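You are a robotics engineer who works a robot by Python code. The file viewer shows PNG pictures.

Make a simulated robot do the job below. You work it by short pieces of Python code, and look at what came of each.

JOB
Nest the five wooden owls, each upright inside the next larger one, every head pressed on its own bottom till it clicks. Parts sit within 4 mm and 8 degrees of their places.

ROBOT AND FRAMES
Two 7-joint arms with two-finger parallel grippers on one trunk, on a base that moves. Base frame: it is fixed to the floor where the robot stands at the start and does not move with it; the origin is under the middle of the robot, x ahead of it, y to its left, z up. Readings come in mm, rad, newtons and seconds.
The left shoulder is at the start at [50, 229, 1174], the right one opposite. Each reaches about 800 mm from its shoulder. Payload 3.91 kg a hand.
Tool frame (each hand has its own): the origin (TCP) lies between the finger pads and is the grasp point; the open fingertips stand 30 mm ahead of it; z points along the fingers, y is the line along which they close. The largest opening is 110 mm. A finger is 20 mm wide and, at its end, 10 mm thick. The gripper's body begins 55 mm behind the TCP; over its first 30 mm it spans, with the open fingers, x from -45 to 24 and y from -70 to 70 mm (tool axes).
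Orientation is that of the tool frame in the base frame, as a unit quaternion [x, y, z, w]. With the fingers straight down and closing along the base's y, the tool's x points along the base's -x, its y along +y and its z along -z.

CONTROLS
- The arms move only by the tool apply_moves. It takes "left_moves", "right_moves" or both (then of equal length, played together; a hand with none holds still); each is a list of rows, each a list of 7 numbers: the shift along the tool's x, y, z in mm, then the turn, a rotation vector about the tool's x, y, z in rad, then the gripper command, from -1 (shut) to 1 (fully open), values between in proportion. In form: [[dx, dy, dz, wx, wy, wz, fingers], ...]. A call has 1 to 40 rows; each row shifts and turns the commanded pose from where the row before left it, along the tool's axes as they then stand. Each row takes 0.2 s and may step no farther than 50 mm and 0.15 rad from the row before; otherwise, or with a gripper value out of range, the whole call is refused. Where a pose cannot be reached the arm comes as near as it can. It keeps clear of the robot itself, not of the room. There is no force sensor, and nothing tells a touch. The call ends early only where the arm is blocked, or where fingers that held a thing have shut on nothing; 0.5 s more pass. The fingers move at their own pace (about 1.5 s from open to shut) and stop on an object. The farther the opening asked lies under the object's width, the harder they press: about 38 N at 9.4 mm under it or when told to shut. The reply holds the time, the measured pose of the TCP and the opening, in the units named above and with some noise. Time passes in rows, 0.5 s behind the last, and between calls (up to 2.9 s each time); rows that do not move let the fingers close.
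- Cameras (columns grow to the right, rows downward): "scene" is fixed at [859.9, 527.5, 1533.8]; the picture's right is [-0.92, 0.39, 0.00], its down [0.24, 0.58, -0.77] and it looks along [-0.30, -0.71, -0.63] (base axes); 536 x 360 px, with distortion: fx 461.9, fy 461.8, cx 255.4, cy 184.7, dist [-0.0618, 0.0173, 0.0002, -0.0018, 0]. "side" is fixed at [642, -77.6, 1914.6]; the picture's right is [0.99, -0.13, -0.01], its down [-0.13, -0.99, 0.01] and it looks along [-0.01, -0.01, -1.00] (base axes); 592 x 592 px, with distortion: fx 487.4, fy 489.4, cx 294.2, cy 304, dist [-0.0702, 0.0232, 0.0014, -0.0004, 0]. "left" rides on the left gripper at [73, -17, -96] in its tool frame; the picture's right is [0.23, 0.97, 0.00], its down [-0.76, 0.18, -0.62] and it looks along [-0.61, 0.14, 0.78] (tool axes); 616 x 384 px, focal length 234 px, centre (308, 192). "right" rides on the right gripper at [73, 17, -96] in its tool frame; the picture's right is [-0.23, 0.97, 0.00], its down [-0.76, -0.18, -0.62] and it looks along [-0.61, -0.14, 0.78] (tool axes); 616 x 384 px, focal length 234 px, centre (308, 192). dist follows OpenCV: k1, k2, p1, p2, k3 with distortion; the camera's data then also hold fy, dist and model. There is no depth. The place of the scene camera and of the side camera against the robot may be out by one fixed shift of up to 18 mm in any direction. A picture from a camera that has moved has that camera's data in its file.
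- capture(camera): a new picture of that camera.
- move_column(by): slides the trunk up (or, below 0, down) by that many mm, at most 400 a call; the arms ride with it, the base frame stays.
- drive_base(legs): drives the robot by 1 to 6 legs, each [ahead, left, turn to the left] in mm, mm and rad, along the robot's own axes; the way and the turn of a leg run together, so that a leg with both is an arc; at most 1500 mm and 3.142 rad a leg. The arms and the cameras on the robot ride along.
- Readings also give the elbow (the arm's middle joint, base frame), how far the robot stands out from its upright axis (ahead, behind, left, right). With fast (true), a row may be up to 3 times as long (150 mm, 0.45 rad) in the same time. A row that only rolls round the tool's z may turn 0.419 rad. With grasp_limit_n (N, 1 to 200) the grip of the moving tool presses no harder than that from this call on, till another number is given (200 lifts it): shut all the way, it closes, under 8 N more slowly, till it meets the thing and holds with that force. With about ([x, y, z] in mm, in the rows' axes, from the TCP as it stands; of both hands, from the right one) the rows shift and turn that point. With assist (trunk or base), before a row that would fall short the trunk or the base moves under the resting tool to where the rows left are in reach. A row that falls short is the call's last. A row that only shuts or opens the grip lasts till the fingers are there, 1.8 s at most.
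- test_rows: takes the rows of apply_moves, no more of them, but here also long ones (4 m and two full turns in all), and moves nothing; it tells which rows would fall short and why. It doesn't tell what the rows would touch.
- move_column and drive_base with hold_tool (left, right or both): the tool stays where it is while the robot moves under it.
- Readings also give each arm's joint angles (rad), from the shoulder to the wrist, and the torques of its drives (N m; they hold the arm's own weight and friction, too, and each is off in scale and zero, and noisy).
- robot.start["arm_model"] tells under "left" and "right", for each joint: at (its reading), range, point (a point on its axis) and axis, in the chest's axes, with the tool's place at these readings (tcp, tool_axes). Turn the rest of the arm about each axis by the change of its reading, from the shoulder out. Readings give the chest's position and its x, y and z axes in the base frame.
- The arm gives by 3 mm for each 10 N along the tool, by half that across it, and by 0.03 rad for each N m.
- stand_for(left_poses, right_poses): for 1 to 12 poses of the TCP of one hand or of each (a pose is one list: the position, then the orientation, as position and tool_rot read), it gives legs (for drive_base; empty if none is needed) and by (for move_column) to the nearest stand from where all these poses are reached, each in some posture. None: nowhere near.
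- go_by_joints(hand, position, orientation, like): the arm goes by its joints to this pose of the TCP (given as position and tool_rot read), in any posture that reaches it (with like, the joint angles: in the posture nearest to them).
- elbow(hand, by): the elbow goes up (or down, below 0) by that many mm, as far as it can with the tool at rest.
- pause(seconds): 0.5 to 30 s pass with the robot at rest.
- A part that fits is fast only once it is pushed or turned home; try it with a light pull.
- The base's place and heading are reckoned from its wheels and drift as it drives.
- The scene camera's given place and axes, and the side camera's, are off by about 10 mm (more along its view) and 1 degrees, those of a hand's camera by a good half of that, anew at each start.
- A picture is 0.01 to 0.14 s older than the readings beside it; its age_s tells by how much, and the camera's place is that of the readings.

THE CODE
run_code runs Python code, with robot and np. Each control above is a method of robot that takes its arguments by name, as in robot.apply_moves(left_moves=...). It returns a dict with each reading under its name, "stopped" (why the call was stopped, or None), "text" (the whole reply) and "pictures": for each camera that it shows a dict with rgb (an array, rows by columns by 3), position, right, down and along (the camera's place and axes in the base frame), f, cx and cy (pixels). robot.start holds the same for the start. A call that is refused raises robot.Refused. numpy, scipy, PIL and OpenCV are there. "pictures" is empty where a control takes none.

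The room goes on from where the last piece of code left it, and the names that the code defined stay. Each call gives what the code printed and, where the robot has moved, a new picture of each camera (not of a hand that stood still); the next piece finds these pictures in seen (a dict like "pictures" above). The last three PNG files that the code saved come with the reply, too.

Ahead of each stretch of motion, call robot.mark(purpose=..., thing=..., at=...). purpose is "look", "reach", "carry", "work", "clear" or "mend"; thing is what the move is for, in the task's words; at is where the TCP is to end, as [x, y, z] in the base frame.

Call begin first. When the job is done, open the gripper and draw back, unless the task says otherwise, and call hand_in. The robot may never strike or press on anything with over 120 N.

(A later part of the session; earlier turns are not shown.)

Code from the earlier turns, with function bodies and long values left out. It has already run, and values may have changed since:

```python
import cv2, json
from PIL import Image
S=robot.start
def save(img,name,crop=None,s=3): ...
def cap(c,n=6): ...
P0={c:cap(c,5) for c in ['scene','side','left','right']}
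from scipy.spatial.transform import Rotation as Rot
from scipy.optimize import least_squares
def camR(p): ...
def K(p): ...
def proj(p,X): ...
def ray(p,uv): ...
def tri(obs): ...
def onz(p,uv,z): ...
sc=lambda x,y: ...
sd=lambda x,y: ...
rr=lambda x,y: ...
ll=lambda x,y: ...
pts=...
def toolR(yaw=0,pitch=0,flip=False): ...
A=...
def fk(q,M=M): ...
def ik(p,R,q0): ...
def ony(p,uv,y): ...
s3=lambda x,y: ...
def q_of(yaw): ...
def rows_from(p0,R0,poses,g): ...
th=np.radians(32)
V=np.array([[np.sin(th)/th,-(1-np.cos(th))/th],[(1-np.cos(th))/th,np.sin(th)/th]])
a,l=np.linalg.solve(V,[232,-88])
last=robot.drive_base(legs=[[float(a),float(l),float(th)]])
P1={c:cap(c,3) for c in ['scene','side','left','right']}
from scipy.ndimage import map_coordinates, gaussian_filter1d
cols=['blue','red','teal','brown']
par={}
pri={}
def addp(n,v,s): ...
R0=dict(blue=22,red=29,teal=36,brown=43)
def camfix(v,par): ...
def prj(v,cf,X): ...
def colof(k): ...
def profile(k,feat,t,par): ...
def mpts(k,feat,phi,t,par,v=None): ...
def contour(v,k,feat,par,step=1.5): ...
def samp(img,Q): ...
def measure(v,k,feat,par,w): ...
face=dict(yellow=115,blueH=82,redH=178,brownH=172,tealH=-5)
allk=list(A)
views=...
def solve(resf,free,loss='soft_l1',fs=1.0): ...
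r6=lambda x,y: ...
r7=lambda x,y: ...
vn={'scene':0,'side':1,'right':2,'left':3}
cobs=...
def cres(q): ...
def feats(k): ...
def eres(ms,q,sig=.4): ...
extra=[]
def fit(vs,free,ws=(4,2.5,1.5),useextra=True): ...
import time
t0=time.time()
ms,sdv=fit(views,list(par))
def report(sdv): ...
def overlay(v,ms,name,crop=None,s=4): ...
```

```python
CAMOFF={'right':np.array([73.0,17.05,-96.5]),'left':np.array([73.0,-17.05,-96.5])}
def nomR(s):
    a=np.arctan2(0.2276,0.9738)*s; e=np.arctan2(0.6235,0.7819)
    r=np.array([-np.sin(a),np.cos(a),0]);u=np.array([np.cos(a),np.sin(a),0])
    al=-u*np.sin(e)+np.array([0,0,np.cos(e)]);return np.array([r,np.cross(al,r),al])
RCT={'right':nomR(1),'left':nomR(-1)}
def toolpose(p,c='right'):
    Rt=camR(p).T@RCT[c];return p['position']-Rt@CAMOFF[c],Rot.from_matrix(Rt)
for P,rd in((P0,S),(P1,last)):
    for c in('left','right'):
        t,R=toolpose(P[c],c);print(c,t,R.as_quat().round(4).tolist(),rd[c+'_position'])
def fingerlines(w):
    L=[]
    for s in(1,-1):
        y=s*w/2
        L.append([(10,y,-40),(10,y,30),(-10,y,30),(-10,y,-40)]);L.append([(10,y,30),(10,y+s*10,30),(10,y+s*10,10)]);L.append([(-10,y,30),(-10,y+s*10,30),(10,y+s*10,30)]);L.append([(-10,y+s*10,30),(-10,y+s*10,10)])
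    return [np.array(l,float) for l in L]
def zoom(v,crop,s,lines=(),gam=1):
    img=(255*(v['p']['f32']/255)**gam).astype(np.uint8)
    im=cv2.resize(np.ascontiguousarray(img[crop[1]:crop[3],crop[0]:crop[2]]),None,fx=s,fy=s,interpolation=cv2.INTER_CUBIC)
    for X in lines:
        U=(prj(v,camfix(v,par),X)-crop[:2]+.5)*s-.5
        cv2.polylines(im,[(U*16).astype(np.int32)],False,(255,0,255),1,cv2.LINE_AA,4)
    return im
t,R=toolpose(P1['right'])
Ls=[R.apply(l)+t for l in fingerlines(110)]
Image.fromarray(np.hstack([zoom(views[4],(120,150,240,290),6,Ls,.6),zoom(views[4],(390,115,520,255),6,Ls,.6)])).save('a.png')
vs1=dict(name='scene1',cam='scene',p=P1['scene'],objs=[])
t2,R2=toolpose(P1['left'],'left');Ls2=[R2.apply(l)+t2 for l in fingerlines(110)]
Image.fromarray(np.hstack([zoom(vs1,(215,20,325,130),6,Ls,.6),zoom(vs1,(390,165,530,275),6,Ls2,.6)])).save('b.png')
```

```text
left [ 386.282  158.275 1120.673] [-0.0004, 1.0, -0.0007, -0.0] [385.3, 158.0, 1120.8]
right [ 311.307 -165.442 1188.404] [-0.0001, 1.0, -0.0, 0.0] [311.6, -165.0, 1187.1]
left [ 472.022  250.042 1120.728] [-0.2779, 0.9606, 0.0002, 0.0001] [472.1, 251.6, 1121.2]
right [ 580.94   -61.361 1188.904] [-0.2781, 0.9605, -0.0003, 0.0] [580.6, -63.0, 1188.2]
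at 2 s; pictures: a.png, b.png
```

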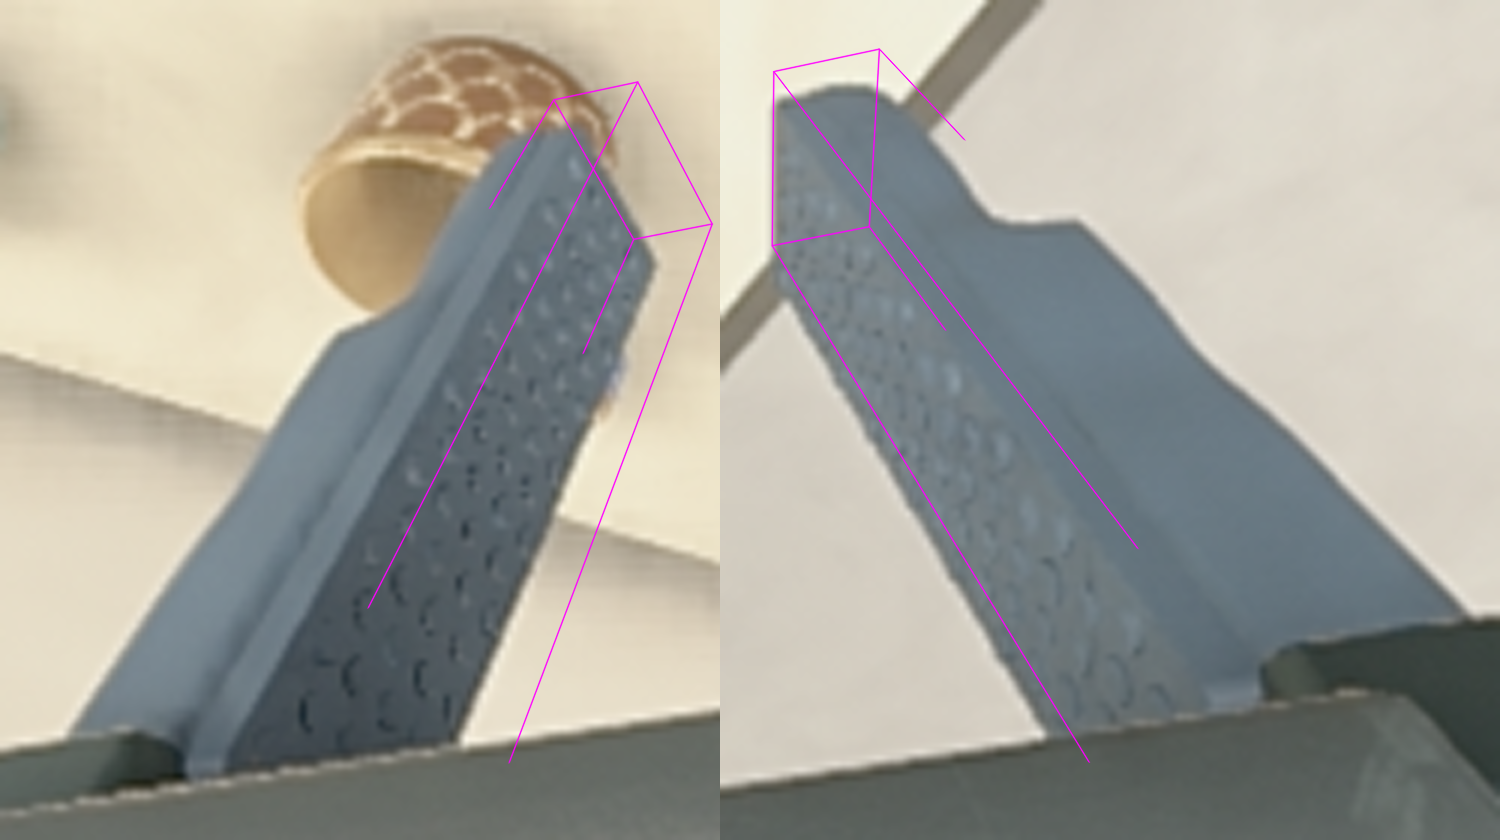

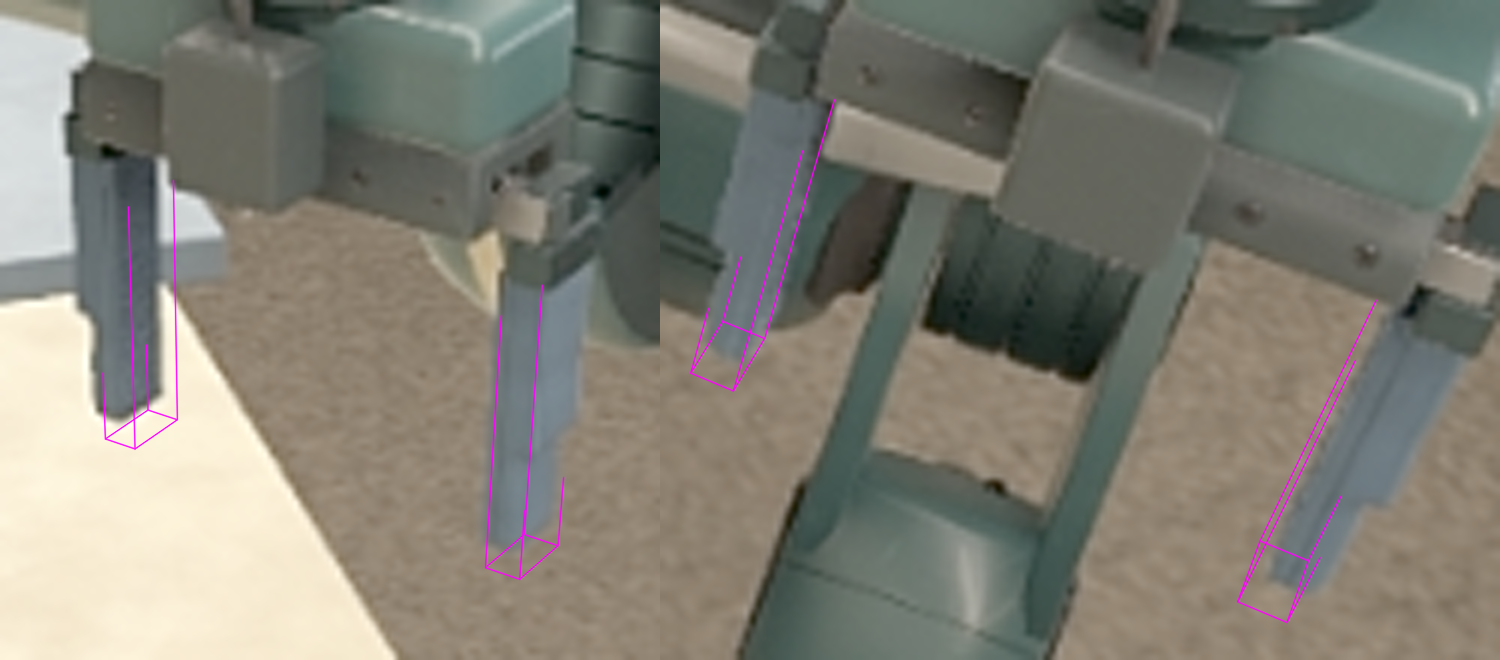

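```python
CAMOFF={'right':np.array([73.0,17.05,-96.5]),'left':np.array([73.0,-17.05,-96.5])}
addp('fing',[10,30,0],[.25,.4,.15])
zz=lambda x,y,o,s=6:np.array([o[0]+(x+.5)/s-.5,o[1]+(y+.5)/s-.5])
def fpt(q,sx,sy,w,z=None):
    hw,zt,g=q['fing'];return np.array([sx*hw,sy*(w/2+g),zt if z is None else z])
TR1=toolpose(P1['right']);TL1=toolpose(P1['left'],'left')
fobs=[(views[4],TR1,1,-1,zz(582,124,(120,150)),.6),(views[4],TR1,-1,-1,zz(657,266,(120,150)),.6),(views[4],TR1,1,1,zz(56,100,(390,115)),.6),(views[4],TR1,-1,1,zz(56,283,(390,115)),.6),
(vs1,TR1,1,-1,zz(161,398,(215,20)),.7),(vs1,TR1,-1,-1,zz(120,424,(215,20)),.7),(vs1,TR1,-1,1,zz(486,545,(215,20)),.7),(vs1,TL1,-1,1,zz(610,580,(390,165)),1),(vs1,TL1,-1,-1,zz(73,362,(390,165)),1),
(views[5],TL1,1,-1,zz(1054,617,(0,0),5),.7),(views[5],TL1,-1,-1,zz(1057,768,(0,0),5),.7),(views[5],TL1,1,1,np.array([412.5,167.5]),1),(views[5],TL1,-1,1,np.array([396.5,192]),1)]
def fres(q): return np.concatenate([(prj(v,camfix(v,q),(T[1].apply(fpt(q,sx,sy,110))+T[0])[None])[0]-uv)/sg for v,T,sx,sy,uv,sg in fobs])
extra[:]=[fres]
# the shoulder height is not seen in the outline; keep it 5 mm under the lip
_prof=profile
def profile(k,feat,t,par):
    if k[-1]=='B' and feat=='sil':
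        c=colof(k);R=par['R_'+c][0];ch=par['ch'][0]*R/30;B=par['B_'+c]
        return np.interp(t,[-2,-1,0],[R-ch,R,R]),np.interp(t,[-2,-1,0],[0,ch,B[1]-5])
    if k=='yellow':
        q=dict(par);q['ch']=par['ch']*14.2/30;return _prof(k,feat,t,q)
    return _prof(k,feat,t,par)
_meas=measure
def measure(v,k,feat,par,w):
    m=_meas(v,k,feat,par,w)
    if k[-1]=='B' and feat=='sil':
        ok=m['t']<-.15
        for n in('ph','t','E','N'): m[n]=m[n][ok]
    return m
ms,sdv=fit(views,list(par),(2,1.5));print(fres(par).round(1))
def fedges(v,w,hand='right',ww=2):
    T=toolpose(v['p'],hand);cf=camfix(v,par);out=[]
    for sy in(1,-1):
        cen=prj(v,cf,(T[1].apply([0,sy*(w/2+2),15])+T[0])[None])[0]
        for kind,us in(('tip',np.linspace(-.8,.8,10)),('far',np.linspace(-15,27,20)),('end',np.linspace(1,3,3))):
            def X(q,kind=kind,us=us,sy=sy):
                hw,zt,g=q['fing'];o=np.ones(len(us));y=sy*(w/2+g)*o
                L=np.c_[us*hw,y,zt*o] if kind=='tip' else np.c_[-hw*o,y,us] if kind=='far' else np.c_[hw*o,y+sy*us,zt*o]
                return T[1].apply(L)+T[0]
            U=prj(v,cf,X(par));d=U[-1]-U[0];n=np.array([d[1],-d[0]])/np.linalg.norm(d);n*=np.sign(n@(U.mean(0)-cen))
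            s=np.arange(-ww-3,ww+3.01,.125);C=samp(v['p']['f32'],U[:,None]+n*s[None,:,None]).mean(-1);g=gaussian_filter1d(C,5,axis=1,order=1)*8;g[:,np.abs(s)>ww]=-9
            i=g.argmax(1);ok=(g.max(1)>30)&(np.abs(s[i])<ww-.2)
            if ok.any(): out.append((v,X,ok,U+n*s[i][:,None],n))
    return out
FE=fedges(views[2],110)+fedges(views[4],110)+fedges(views[5],110,'left')
def feres(q):
    o=[]
    for v,X,ok,E,n in FE:
        vv=dict(v);vv.pop('odo',None);vv['name']='_'
        o.append((((prj(vv,camfix(vv,q),X(q))-E)@n+q['b_'+v['cam']][0])/.5)[ok])
    return np.concatenate(o)
v2=dict(views[2]);v2.pop('odo')
FE=fedges(v2,110)+fedges(views[4],110)+fedges(views[5],110,'left')
extra[:]=[fres,feres]
ms,sdv=fit(views,list(par),(1.5,1.5));report(sdv);print(fres(par).round(1));print(feres(par).round(1))
Image.fromarray(np.hstack([zoom(views[4],(120,150,240,290),6,Ls,.6),zoom(views[4],(390,115,520,255),6,Ls,.6)])).save('a.png')
Image.fromarray(np.hstack([zoom(vs1,(215,20,325,130),6,Ls,.6),zoom(vs1,(390,165,530,275),6,Ls2,.6)])).save('b.png')
```

```text
[ 3.5 -0.3  5.3  0.1 -0.3  0.1 -0.3 -1.   1.1 -0.5  0.7  0.4 -1.3 -0.7 -1.4 -0.5  2.   1.  -0.4  0.5  0.4  6.   0.1 -1.2 -0.   1.4]
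zt [850.1] +- [0.8]
c_scene [-2.28   7.923 16.372  0.01  -0.014 -0.017] +- [1.182 1.012 1.203 0.001 0.001 0.001]
c_side [ -4.869 -16.827  11.675  -0.008  -0.015   0.003] +- [2.981 2.62  1.439 0.003 0.003 0.001]
c_left [-1.071 -2.565 15.233 -0.006  0.013  0.003] +- [0.172 0.36  0.512 0.001 0.001 0.001]
c_right [ 0.88  -3.798  0.481 -0.     0.003 -0.006] +- [0.152 0.291 0.523 0.001 0.001 0.001]
b_scene [-0.1] +- [0.]
b_side [-0.3] +- [0.1]
b_left [-0.3] +- [0.1]
b_right [-0.2] +- [0.1]
odo [-0.947  0.125  0.002] +- [0.394 0.635 0.001]
p_yellow [522.4 112.8] +- [0.3 0.3]
p_blueH [698.8 -14.4] +- [0.5 0.4]
p_redH [768.5  69.7] +- [0.6 0.3]
p_brownH [ 617.9 -183.6] +- [0.4 0.5]
p_tealH [ 669.1 -323.5] +- [0.6 0.8]
p_redB [567.8  -4.4] +- [0.3 0.2]
p_blueB [ 949.4 -174.5] +- [0.9 0.7]
p_brownB [ 850.4 -209.9] +- [0.7 0.6]
p_tealB [ 902.2 -415.7] +- [0.9 1.1]
R_blue [21.4] +- [0.1]
H_blue [16.3 20.7] +- [0.7 0.9]
B_blue [35.2 40.4 16.9] +- [10.   0.5  0.2]
R_red [28.1] +- [0.1]
H_red [24.9 26.1] +- [0.8 1. ]
B_red [46.4 48.9 23.7] +- [10.   0.3  0.1]
R_teal [35.] +- [0.2]
H_teal [31.1 34.8] +- [0.9 1.2]
B_teal [57.6 62.6 31. ] +- [10.   0.4  0.1]
R_brown [42.] +- [0.2]
H_brown [39.  40.6] +- [0.9 1.2]
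B_brown [68.8 75.1 37.9] +- [10.   0.4  0.1]
R_yellow [13.7] +- [0.1]
H_yellow [33.4  6.2] +- [1.  2.8]
ch [4.925] +- [0.246]
fing [ 9.7 29.9  0.2] +- [0.1 0.4 0.1]
[ 2.  -0.7  3.4 -1.1 -1.1 -0.3 -1.2 -2.4  0.9 -0.7  0.7 -0.1 -1.3 -1.1 -1.7 -0.6  1.7  0.7 -0.6  0.1  0.1  4.5 -0.6 -1.5 -0.3  0.4]
[-0.1  0.2  0.2 -0.1  0.2 -0.1 -0.1  0.2 -0.1 -0.1  0.3  0.3  0.5  0.8  0.1  0.6  0.6 -0.1 -0.1 -0.1 -0.1  0.1  0.3  0.1  0.5 -0.  -2.1 -0.3 -0.1 -0.3 -0.3
 -0.1 -0.1 -0.3 -0.3 -0.3  0.3  0.   0.   0.6 -0.2  0.1  0.1  0.1 -0.2  0.1 -0.1 -0.1 -0.9 -0.1  0.1  0.1 -0.6 -0.1  0.2 -0.2  0.1 -0.2  0.2  0.2 -0.8  0.7
  0.7  0.2  0.5  0.5  0.3 -0.2  0.1 -0.1 -0.1  0.2 -0.3 -0.  -0.5 -0.5 -0.7 -0.2 -0.4 -0.4 -0.9  0.5  0.2 -0.  -0.3 -1.3  0.  -0.2  0.  -0.7  0.1  0.1  0.3
 -0.6  0.4  0.4  0.2 -0.6  0.4  0.2  0.2 -0.3  0.5 -3.5]
at 2 s; pictures: a.png, b.png
```

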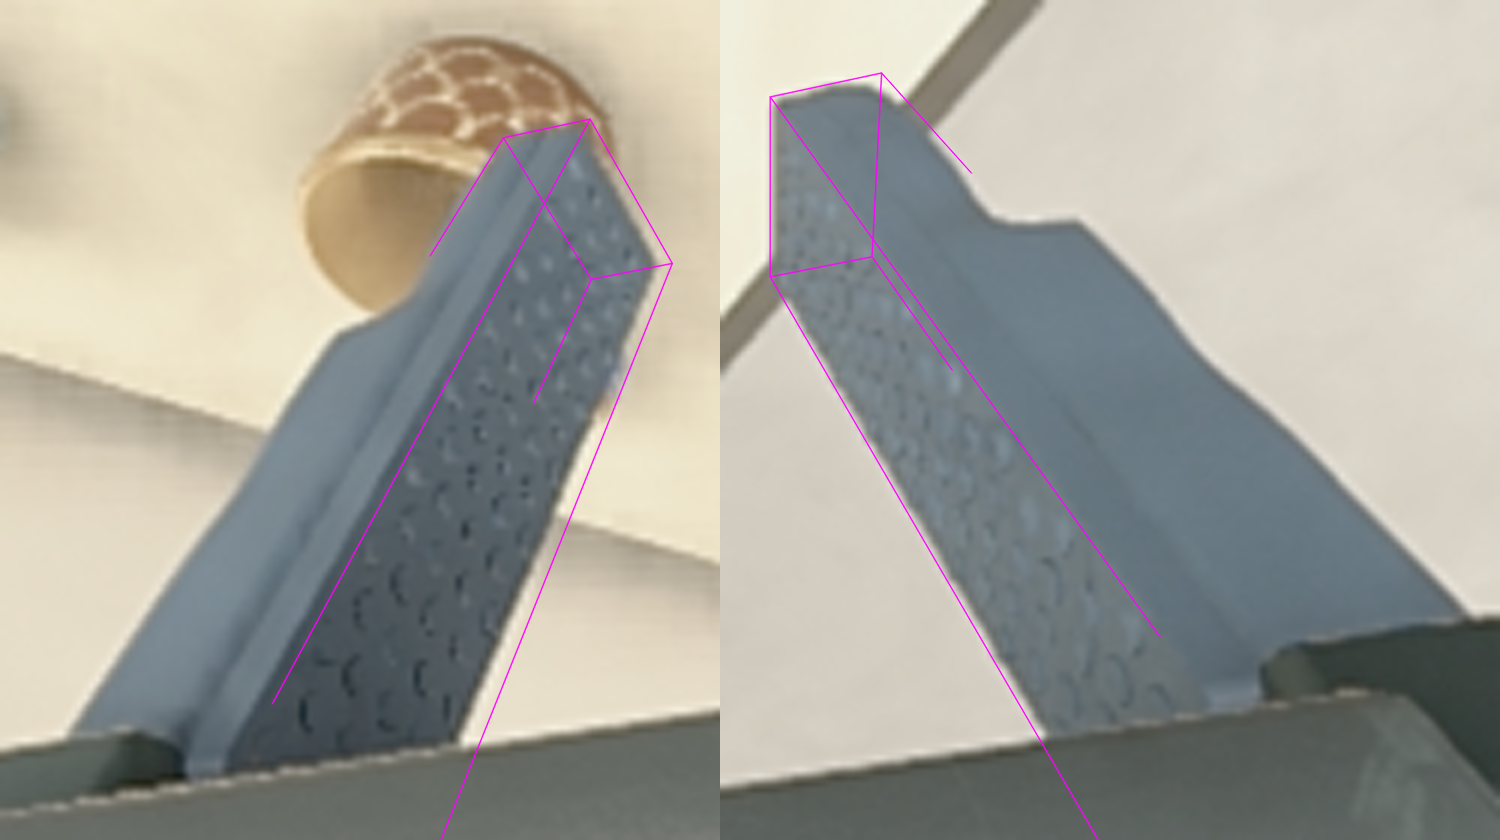

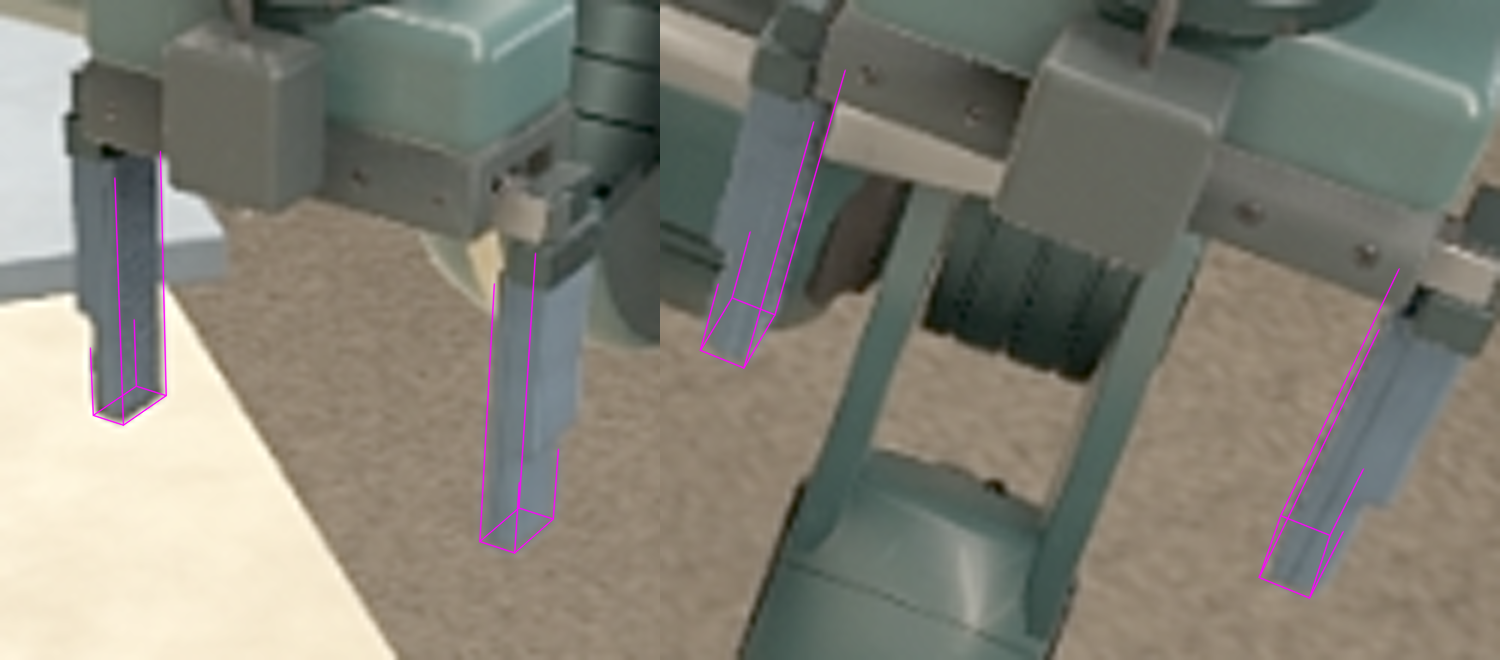

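```python
pri['fing']=(np.array([10,30,0.]),np.array([.5,.7,1.0]))
for c in('left','right'): pri['c_'+c]=(np.zeros(6),np.array([5,5,10,.01,.01,.01]))
for it in range(3):
    FE=fedges(v2,110,ww=4)+fedges(views[4],110,ww=4)+fedges(views[5],110,'left',ww=4)
    ms,sdv=fit(views,list(par),(1.5,))
report(sdv);print(fres(par).round(1));print(feres(par).round(1))
for v in views: r=eres([m for m in ms if m['v'] is v],par,1);print(v['name'],len(r),np.median(np.abs(r)).round(2),r.std().round(2))
Image.fromarray(np.hstack([zoom(views[4],(120,150,240,290),6,Ls,.6),zoom(views[4],(390,115,520,255),6,Ls,.6)])).save('a.png')
def tiles(k,vs,ms,name,size=400,pad=6):
    ims=[]
    for v in vs:
        if k not in v['objs']: continue
        U=contour(v,k,'sil',par)[2];c=(U.min(0)+U.max(0))/2;h=int((U.max(0)-U.min(0)).max()/2+pad);s=size/(2*h)
        Mx=np.array([[s,0,size/2-s*c[0]],[0,s,size/2-s*c[1]]]);im=cv2.warpAffine(v['p']['rgb'],Mx,(size,size),flags=cv2.INTER_CUBIC)
        T=lambda U:U*s+Mx[:,2]
        for f in v.get('feats',{}).get(k,feats(k)): cv2.polylines(im,[(T(contour(v,k,f,par,.5)[2])*16).astype(np.int32)],True,(255,0,255),1,cv2.LINE_AA,4)
        for m in ms:
            if m['v'] is v and m['k']==k:
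                for e in T(m['E']): cv2.circle(im,(int(round(e[0])),int(round(e[1]))),2,(0,255,0),-1)
        cv2.putText(im,v['name'],(4,16),0,.6,(0,0,0),1);ims.append(im)
    n=min(3,len(ims))
    while len(ims)%n: ims.append(ims[0]*0)
    Image.fromarray(np.vstack([np.hstack(ims[i:i+n]) for i in range(0,len(ims),n)])).save(name)
tiles('yellow',views,ms,'b.png')
```

```text
zt [851.5] +- [1.1]
c_scene [-1.175  8.369 17.451  0.008 -0.013 -0.015] +- [1.069 1.093 1.162 0.001 0.001 0.001]
c_side [ -4.789 -16.746  12.42   -0.009  -0.014   0.004] +- [2.997 2.57  1.469 0.003 0.003 0.001]
c_left [-1.546 -2.499 13.532 -0.006  0.009  0.003] +- [0.164 0.517 0.802 0.001 0.001 0.001]
c_right [ 1.324 -3.672 -0.098 -0.001  0.002 -0.004] +- [0.148 0.453 0.775 0.001 0.001 0.001]
b_scene [-0.1] +- [0.]
b_side [-0.3] +- [0.1]
b_left [-0.3] +- [0.1]
b_right [-0.2] +- [0.1]
odo [-0.367 -0.738  0.003] +- [0.382 0.637 0.001]
p_yellow [521.5 112.6] +- [0.3 0.3]
p_blueH [697.7 -13.9] +- [0.5 0.3]
p_redH [767.   70.2] +- [0.5 0.3]
p_brownH [ 617.2 -182.9] +- [0.4 0.4]
p_tealH [ 668.5 -322.4] +- [0.5 0.7]
p_redB [567.   -4.2] +- [0.3 0.2]
p_blueB [ 948.  -173.2] +- [0.8 0.6]
p_brownB [ 849.3 -208.7] +- [0.7 0.5]
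p_tealB [ 901.2 -413.9] +- [0.8 0.9]
R_blue [21.4] +- [0.1]
H_blue [16.2 20.7] +- [0.7 0.9]
B_blue [35.2 40.  16.9] +- [10.   0.5  0.2]
R_red [28.1] +- [0.1]
H_red [24.6 26.1] +- [0.8 1. ]
B_red [46.4 48.8 23.7] +- [10.   0.3  0.1]
R_teal [34.9] +- [0.2]
H_teal [31.  34.9] +- [0.9 1.2]
B_teal [57.6 62.4 31. ] +- [10.   0.3  0.1]
R_brown [42.] +- [0.2]
H_brown [38.6 41. ] +- [0.9 1.2]
B_brown [68.8 74.7 37.8] +- [10.   0.4  0.1]
R_yellow [13.6] +- [0.1]
H_yellow [33.9  4.7] +- [0.9 3.1]
ch [4.891] +- [0.24]
fing [ 9.8 29.8  0.9] +- [0.1 0.7 0.2]
[-1.  -0.4  0.5 -0.9 -1.1 -0.2 -1.3 -2.4 -0.1 -0.6 -0.3  0.1 -1.2 -0.4 -1.3  0.5  0.7  1.1 -0.7  1.  -0.2  4.7 -0.7 -0.7 -0.2  0.8]
[ 0.2  0.2  0.2 -0.1  0.2 -0.1 -0.1  0.2 -0.1 -0.1 -0.1  0.6  0.6  0.6  0.1  0.4  0.4  0.4  0.1  0.4 -0.4 -0.4 -0.4  0.1  0.1  0.4  0.4  0.2  0.2  0.2  0.2
  0.7  0.4  0.2  0.2  0.1  0.4  0.1 -0.1  0.1  0.4  0.4  0.4 -0.1  0.1  0.1  0.1  0.1  0.1  0.1  0.1  0.1  0.1 -0.1 -0.4  0.3  0.6  0.8 -1.3 -0.1 -0.1 -0.3
 -0.3 -0.1 -0.3 -0.3 -0.3 -0.3 -0.4  0.4  0.4  0.4 -0.1 -0.1  0.4 -0.1 -0.9  0.1  0.1  0.1 -0.4  0.1 -0.4 -0.1 -0.1  0.1 -0.4 -0.1 -0.1 -0.1  0.2 -0.3 -0.1
 -0.3 -0.6  0.1  0.1 -0.4 -0.4  0.1  0.1  0.1  0.1 -0.1 -0.4 -0.6 -0.4 -1.4  0.1 -0.1 -0.1 -0.1 -0.4 -0.4 -0.4 -1.4  0.5  0.2 -0.   0.7  0.2 -0.   0.2 -0.3
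  0.   0.   0.   0.  -0.5 -0.5 -0.2 -0.2 -0.2 -0.5 -0.7 -0.7  0.   0.  -4.5  0.3  0.3 -1.2  0.  -0.2 -0.2 -0.5  0.  -0.   0.2 -0.5  0.2  0.2 -0.3  0.2  0.2
  0.2 -0.5 -0.   0.2 -4.5]
scene0 492 0.1 0.22
side0 385 0.12 0.26
r0 182 0.17 0.17
l0 150 0.13 0.24
r1 454 0.07 0.23
l1 178 0.12 0.22
at 2 s; pictures: a.png, b.png
```

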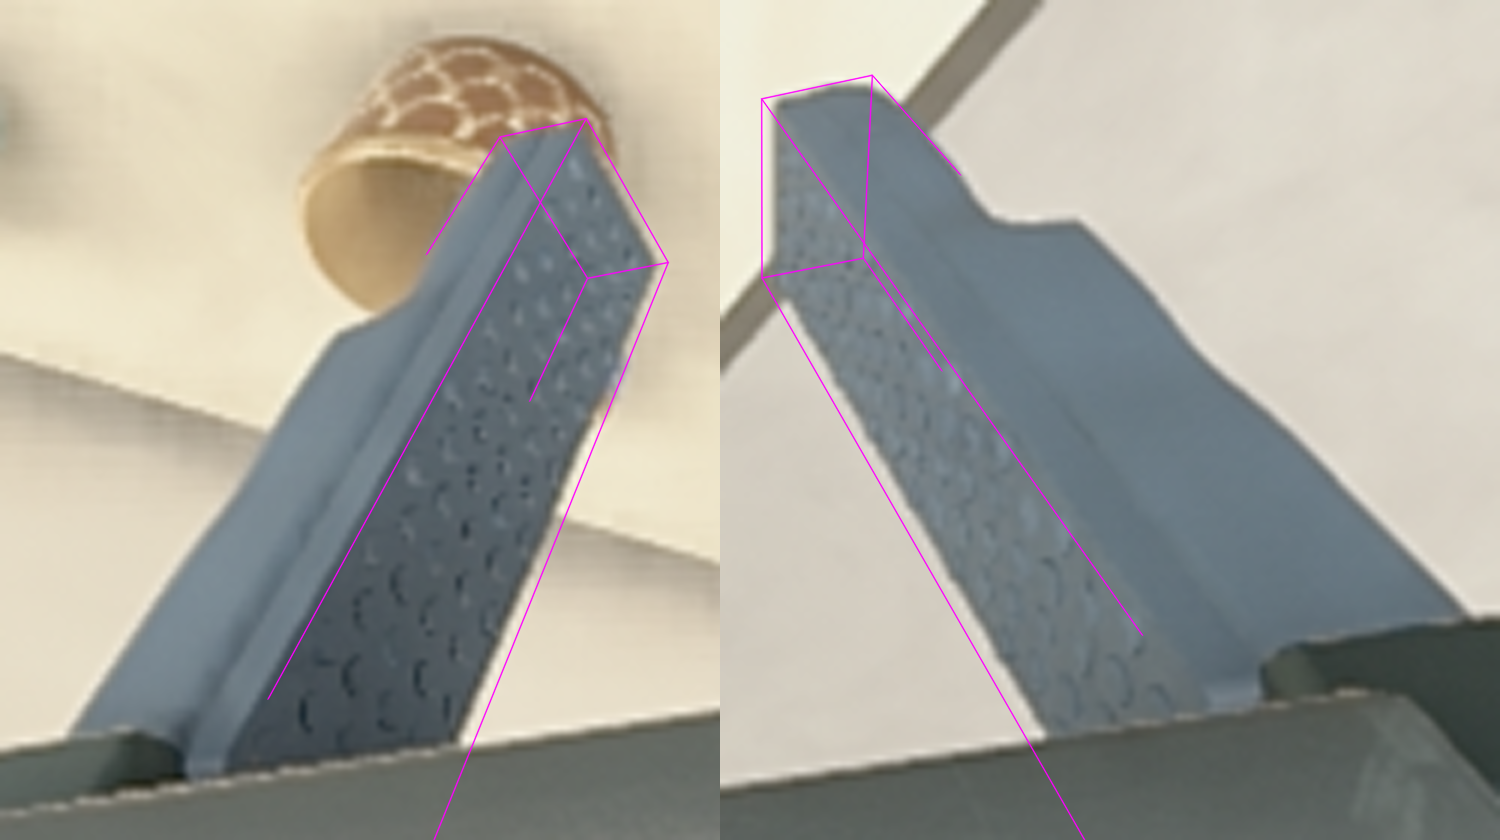

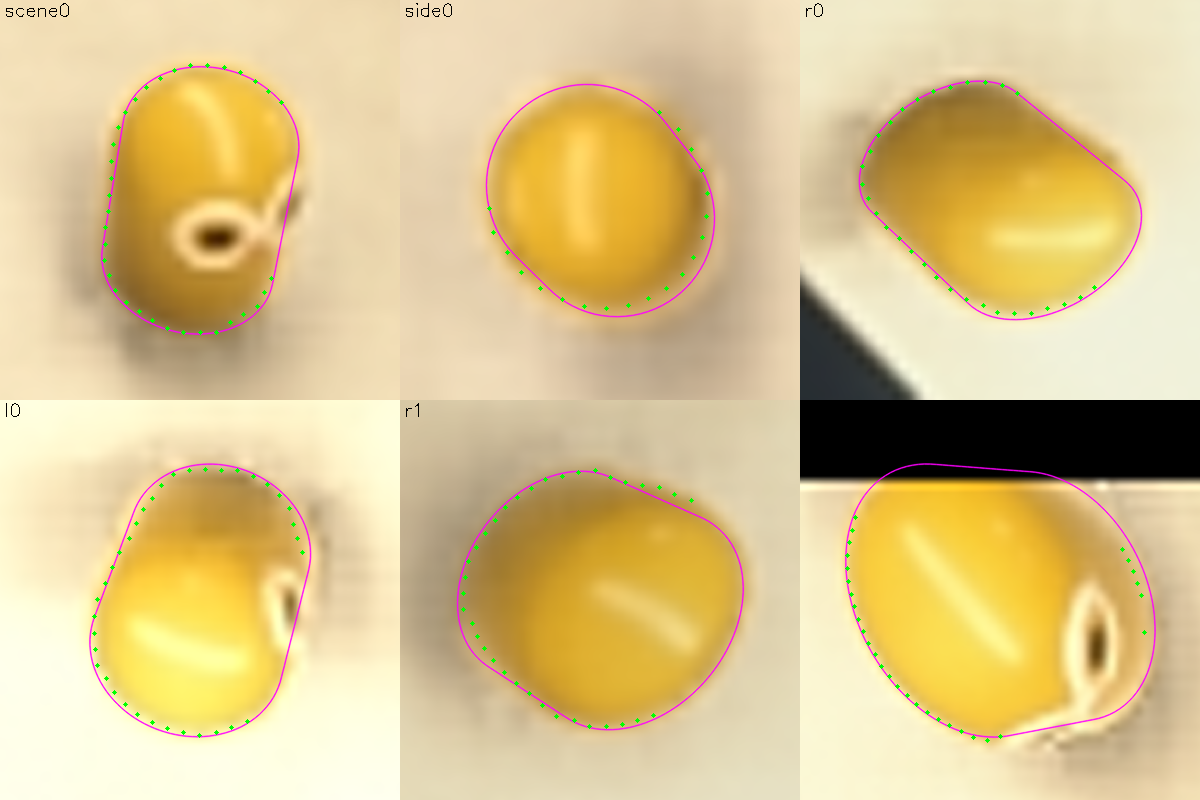

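```python
from scipy.spatial.transform import Slerp
from scipy.interpolate import splprep,splev
G=lambda w: float(np.clip(w/55-1,-1,1))
def now(c='right'):
    return toolpose(robot.capture(camera=c)['pictures'][c],c)
def plan(p0,R0,via,R1,vmax=42,wmax=.13,rad=35,nmin=2,turn=(0,1)):
    W=[np.array(p0,float)]+[np.array(v,float) for v in via];P=[W[0]]
    for i in range(1,len(W)-1):
        a,b,c=W[i-1:i+2];la=np.linalg.norm(b-a);lc=np.linalg.norm(c-b)
        ra=min(rad,la*.5);rc=min(rad,lc*.5);s_=b+(a-b)/la*ra;e_=b+(c-b)/lc*rc
        for u in np.linspace(0,1,12):P.append((1-u)**2*s_+2*u*(1-u)*b+u*u*e_)
    P.append(W[-1]);P=np.array(P);s=np.r_[0,np.cumsum(np.linalg.norm(np.diff(P,axis=0),axis=1)+1e-9)]
    sl=Slerp([0,1],Rot.concatenate([R0,R1]));ang=(R0.inv()*R1).magnitude()
    for n in range(nmin,41):
        u=(np.arange(n)+.5)/n;sp=np.minimum(1,np.minimum(u/.25,(1-u)/.35))+.04;f=np.cumsum(sp)/sp.sum()
        fr=np.clip((f-turn[0])/(turn[1]-turn[0]),0,1)
        if np.diff(np.r_[0,f]).max()*s[-1]<=vmax and np.diff(np.r_[0,fr]).max()*ang<=wmax:break
    return [(np.array([np.interp(a*s[-1],s,P[:,j]) for j in range(3)]),sl(b)) for a,b in zip(f,fr)]
log=[]
def post(r,tgt=None):
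    global last;last=r;t,R=now();log.append((t,R,r))
    e=(R*toolR(0).inv()).as_euler('zyx',degrees=True)
    print('t',r['t'],'stopped',r['stopped'],'tcp',t.round(2),'read',r['right_position'],'yaw,tilt',e.round(2),'w',r['right_width'],'' if tgt is None else 'err %s'%(t-tgt).round(2))
    print('  q',r['right_joint angles'],'tau',r['right_joint torques'],'chest',r['chest position'])
def go(via,yaw,g,test=True,kw={},**k):
    p0,R0=now();ps=plan(p0,R0,via,toolR(yaw),**k);rows=rows_from(p0,R0,ps,g(len(ps)) if callable(g) else g)
    if test:
        tx=robot.test_rows(right_moves=rows)['text']
        if 'every row is in reach' not in tx: print(tx);raise Exception('not reached')
    post(robot.apply_moves(right_moves=rows,**kw),ps[-1][0])
def addview(name,objs,cam='right',**k):
    v=dict(name=name,cam=cam,p=cap(cam,2),objs=objs,**k);return v
p0,R0_=now();tg=[*par['p_yellow'],945]
ps=plan(p0,R0_,[[tg[0],tg[1]-5,1000],tg],toolR(-50),rad=60);rows=rows_from(p0,R0_,ps,[G(w) for w in np.linspace(105,50,len(ps))])
pl,Rl=now('left');n=len(ps);u=np.clip((np.arange(n)+1)/(n*.6),0,1);u=u*u*(3-2*u)
lrows=rows_from(pl,Rl,[(pl+np.array([-55,85,0])*a,Rl) for a in u],1)
tx=robot.test_rows(right_moves=rows,left_moves=lrows)['text'];print(n,tx)
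if 'every row is in reach' in tx:
    robot.mark(purpose='reach',thing='smallest (yellow) owl',at=[float(tg[0]),float(tg[1]),905])
    post(robot.apply_moves(right_moves=rows,left_moves=lrows),tg)
```

```text
16 every row is in reach
t 5.8 stopped None tcp [521.7  110.48 944.12] read [521.4, 110.7, 944.1] yaw,tilt [-49.76  -0.1   -0.23] w 50.0 err [ 0.17 -2.08 -0.88]
  q [1.717, 0.213, -1.843, 1.888, -1.506, 1.304, -0.061] tau [12.75, 1.18, 5.81, -0.24, -0.04, -0.15, -0.04] chest [231.0, -88.7, 1174.1]
at 6 s; pictures: scene, right, left, side
```

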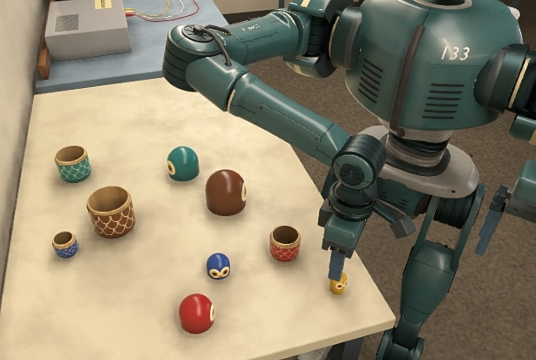

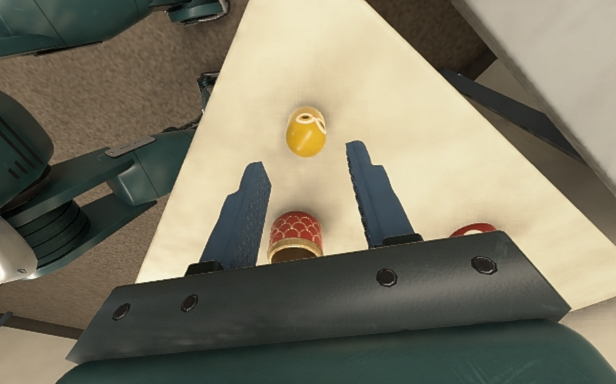

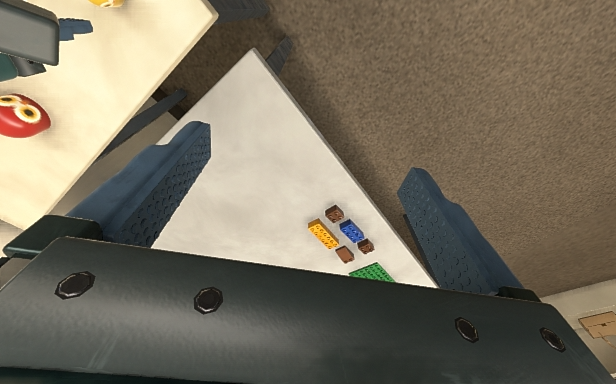

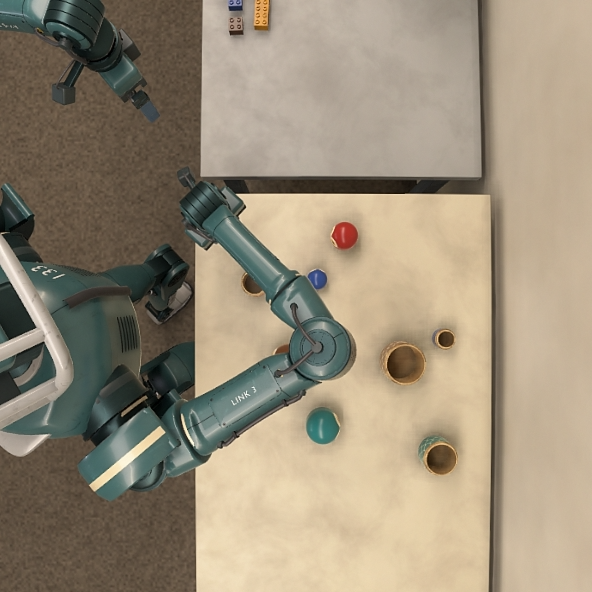

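```python
def handmask(v,w):
    T=toolpose(v['p']);cf=camfix(v,par);m=np.zeros(v['p']['rgb'].shape[:2],np.uint8)
    cv2.fillPoly(m,[np.array([(112,286),(500,228),(570,300),(616,384),(40,384)],np.int32)],1)
    for sy in(1,-1):
        for z0,z1,th in((30,5,11),(8,-55,17)):
            X=np.array([(x,sy*(w/2+y),z) for x in(-10,10) for y in(0,th) for z in(z0,z1)],float)
            cv2.fillConvexPoly(m,cv2.convexHull(prj(v,cf,T[1].apply(X)+T[0]).round().astype(np.int32)),1)
    return cv2.dilate(m,np.ones((5,5),np.uint8))>0
def handview(name,objs,fe=True,**k):
    v=addview(name,objs,**k);v['w']=last['right_width'];v['mask']=handmask(v,v['w']);v['T']=toolpose(v['p'])
    addp('n_'+name,[0]*6,[.3,.3,.3,.0007,.0007,.0007])
    if fe: FE.extend(fedges(v,v['w'],ww=3))
    return v
v=handview('r2',['yellow','redB']);views.append(v)
addp('H_yellow',[28,14],[6,.7]);addp('R_yellow',[14.3],1)
for n in('r1','l1'):addp('n_'+n,[0]*6,[.3,.3,.3,.0007,.0007,.0007])
overlay(v,[],'a.png',(220,90,420,280),6)
ms,sdv=fit(views,list(par),(3,1.5));report(sdv)
overlay(v,ms,'b.png',(220,90,420,280),6)
save(v['p']['rgb'],'c.png',(220,90,420,280),6)
```

```text
zt [849.6] +- [0.9]
c_scene [-2.227 10.07  18.375  0.007 -0.014 -0.017] +- [1.168 1.091 0.971 0.001 0.001 0.001]
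c_side [ -5.977 -19.059  13.311  -0.005  -0.015   0.002] +- [2.996 2.538 1.251 0.003 0.003 0.001]
c_left [-1.079 -1.581 13.741 -0.01   0.012  0.   ] +- [0.162 0.54  0.652 0.001 0.001 0.001]
c_right [ 1.793 -3.694  1.161 -0.002  0.005 -0.006] +- [0.136 0.449 0.592 0.001 0.001 0.001]
b_scene [-0.1] +- [0.]
b_side [-0.3] +- [0.]
b_left [-0.2] +- [0.1]
b_right [-0.2] +- [0.]
odo [-1.075 -1.526  0.003] +- [0.368 0.668 0.001]
p_yellow [521.8 111.5] +- [0.2 0.2]
p_blueH [697.8 -15.6] +- [0.3 0.3]
p_redH [767.6  68.7] +- [0.4 0.3]
p_brownH [ 617.1 -184.5] +- [0.4 0.4]
p_tealH [ 668.1 -324.4] +- [0.5 0.6]
p_redB [567.2  -5.3] +- [0.3 0.2]
p_blueB [ 948.3 -175.6] +- [0.6 0.6]
p_brownB [ 849.3 -210.7] +- [0.5 0.5]
p_tealB [ 901.  -416.7] +- [0.7 0.8]
R_blue [21.5] +- [0.1]
H_blue [15.8 21.3] +- [0.7 0.9]
B_blue [35.2 40.1 17. ] +- [10.   0.5  0.2]
R_red [28.4] +- [0.1]
H_red [23.1 27.8] +- [0.8 1. ]
B_red [46.4 48.6 23.8] +- [10.   0.3  0.1]
R_teal [34.9] +- [0.1]
H_teal [31.8 34.2] +- [0.9 1.3]
B_teal [57.6 62.8 31.1] +- [10.   0.3  0.1]
R_brown [42.] +- [0.2]
H_brown [39.  40.6] +- [0.9 1.1]
B_brown [68.8 74.9 37.9] +- [10.   0.3  0.1]
R_yellow [14.] +- [0.1]
H_yellow [29.5 13.2] +- [0.5 0.6]
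ch [4.992] +- [0.212]
fing [ 9.7 29.8  0.5] +- [0.1 0.7 0.1]
n_r2 [ 0.628  0.332  0.266  0.    -0.001 -0.001] +- [0.226 0.251 0.273 0.001 0.001 0.001]
n_r1 [-0.194 -0.419 -0.404 -0.001  0.001  0.001] +- [0.206 0.193 0.22  0.001 0.001 0.001]
n_l1 [-0.075  0.115 -0.145 -0.    -0.001  0.   ] +- [0.225 0.205 0.257 0.001 0.001 0.001]
at 6 s; pictures: a.png, b.png, c.png
```

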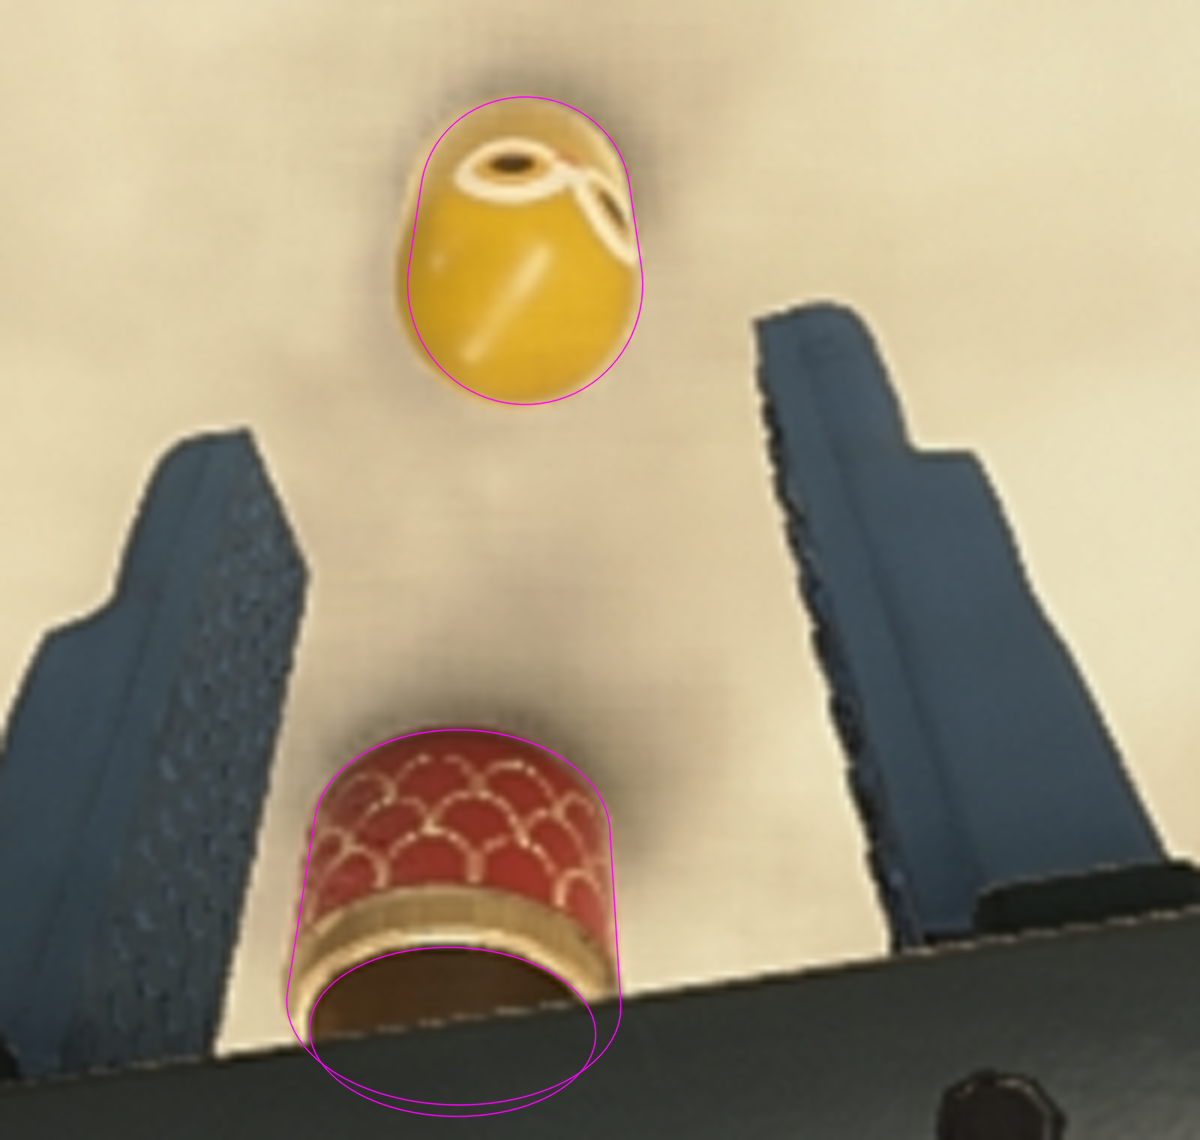

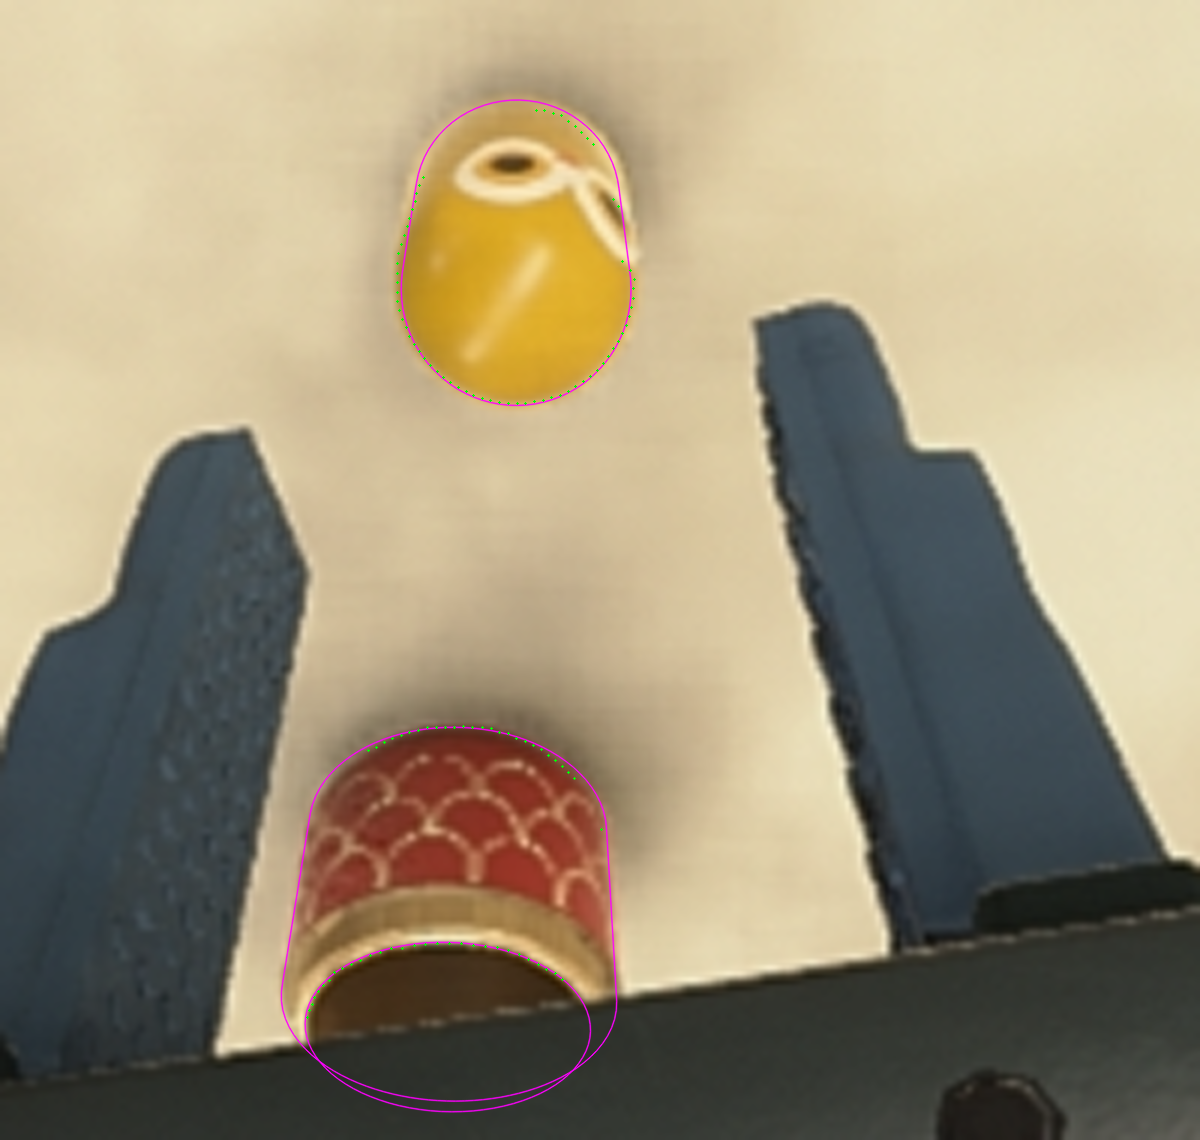

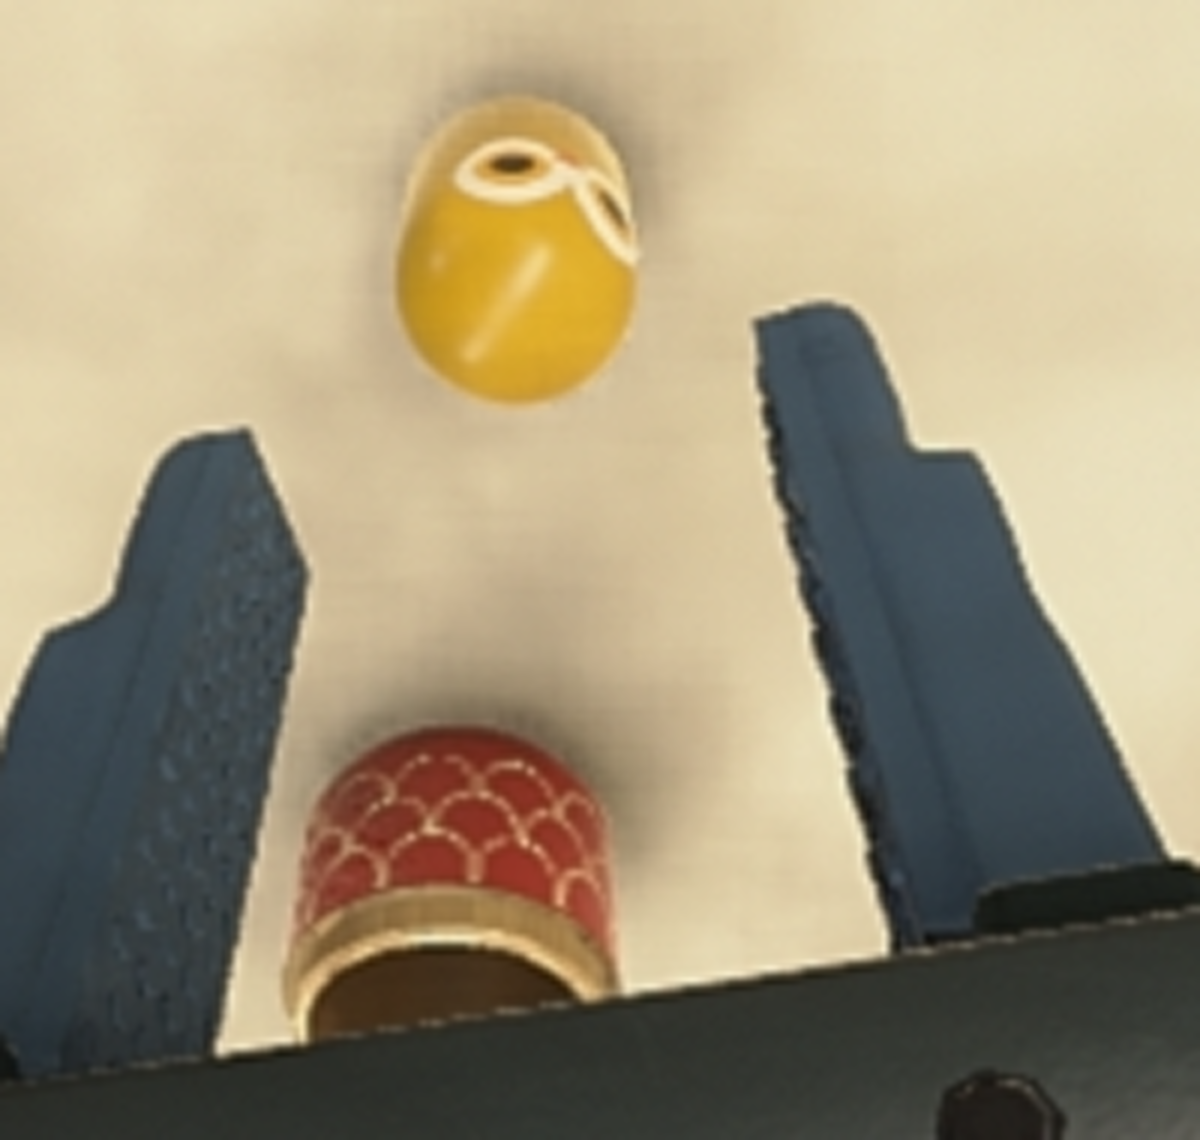

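```python
def grasp(tg,yaw,wopen,force,via=[],vmax=14):
    p0,R0=now();ps=plan(p0,R0,list(via)+[tg],toolR(yaw),vmax=vmax);rows=rows_from(p0,R0,ps,G(wopen))+[[0,0,0,0,0,0,G(wopen)],[0,0,0,0,0,0,-1]]
    tx=robot.test_rows(right_moves=rows)['text'];assert 'every row is in reach' in tx,tx
    post(robot.apply_moves(right_moves=rows,grasp_limit_n=force),tg)
grasp([*par['p_yellow'],904],-50,50,15)
```

```text
t 8.5 stopped None tcp [523.71 112.29 903.09] read [522.1, 113.4, 902.3] yaw,tilt [-50.02  -0.05   0.29] w 27.1 err [ 1.89  0.74 -0.91]
  q [1.642, 0.199, -1.906, 1.862, -1.6, 1.241, -0.047] tau [13.11, 0.42, 5.7, -0.12, -0.02, -0.06, -0.02] chest [231.0, -88.7, 1174.1]
at 9 s; pictures: scene, right, side
```

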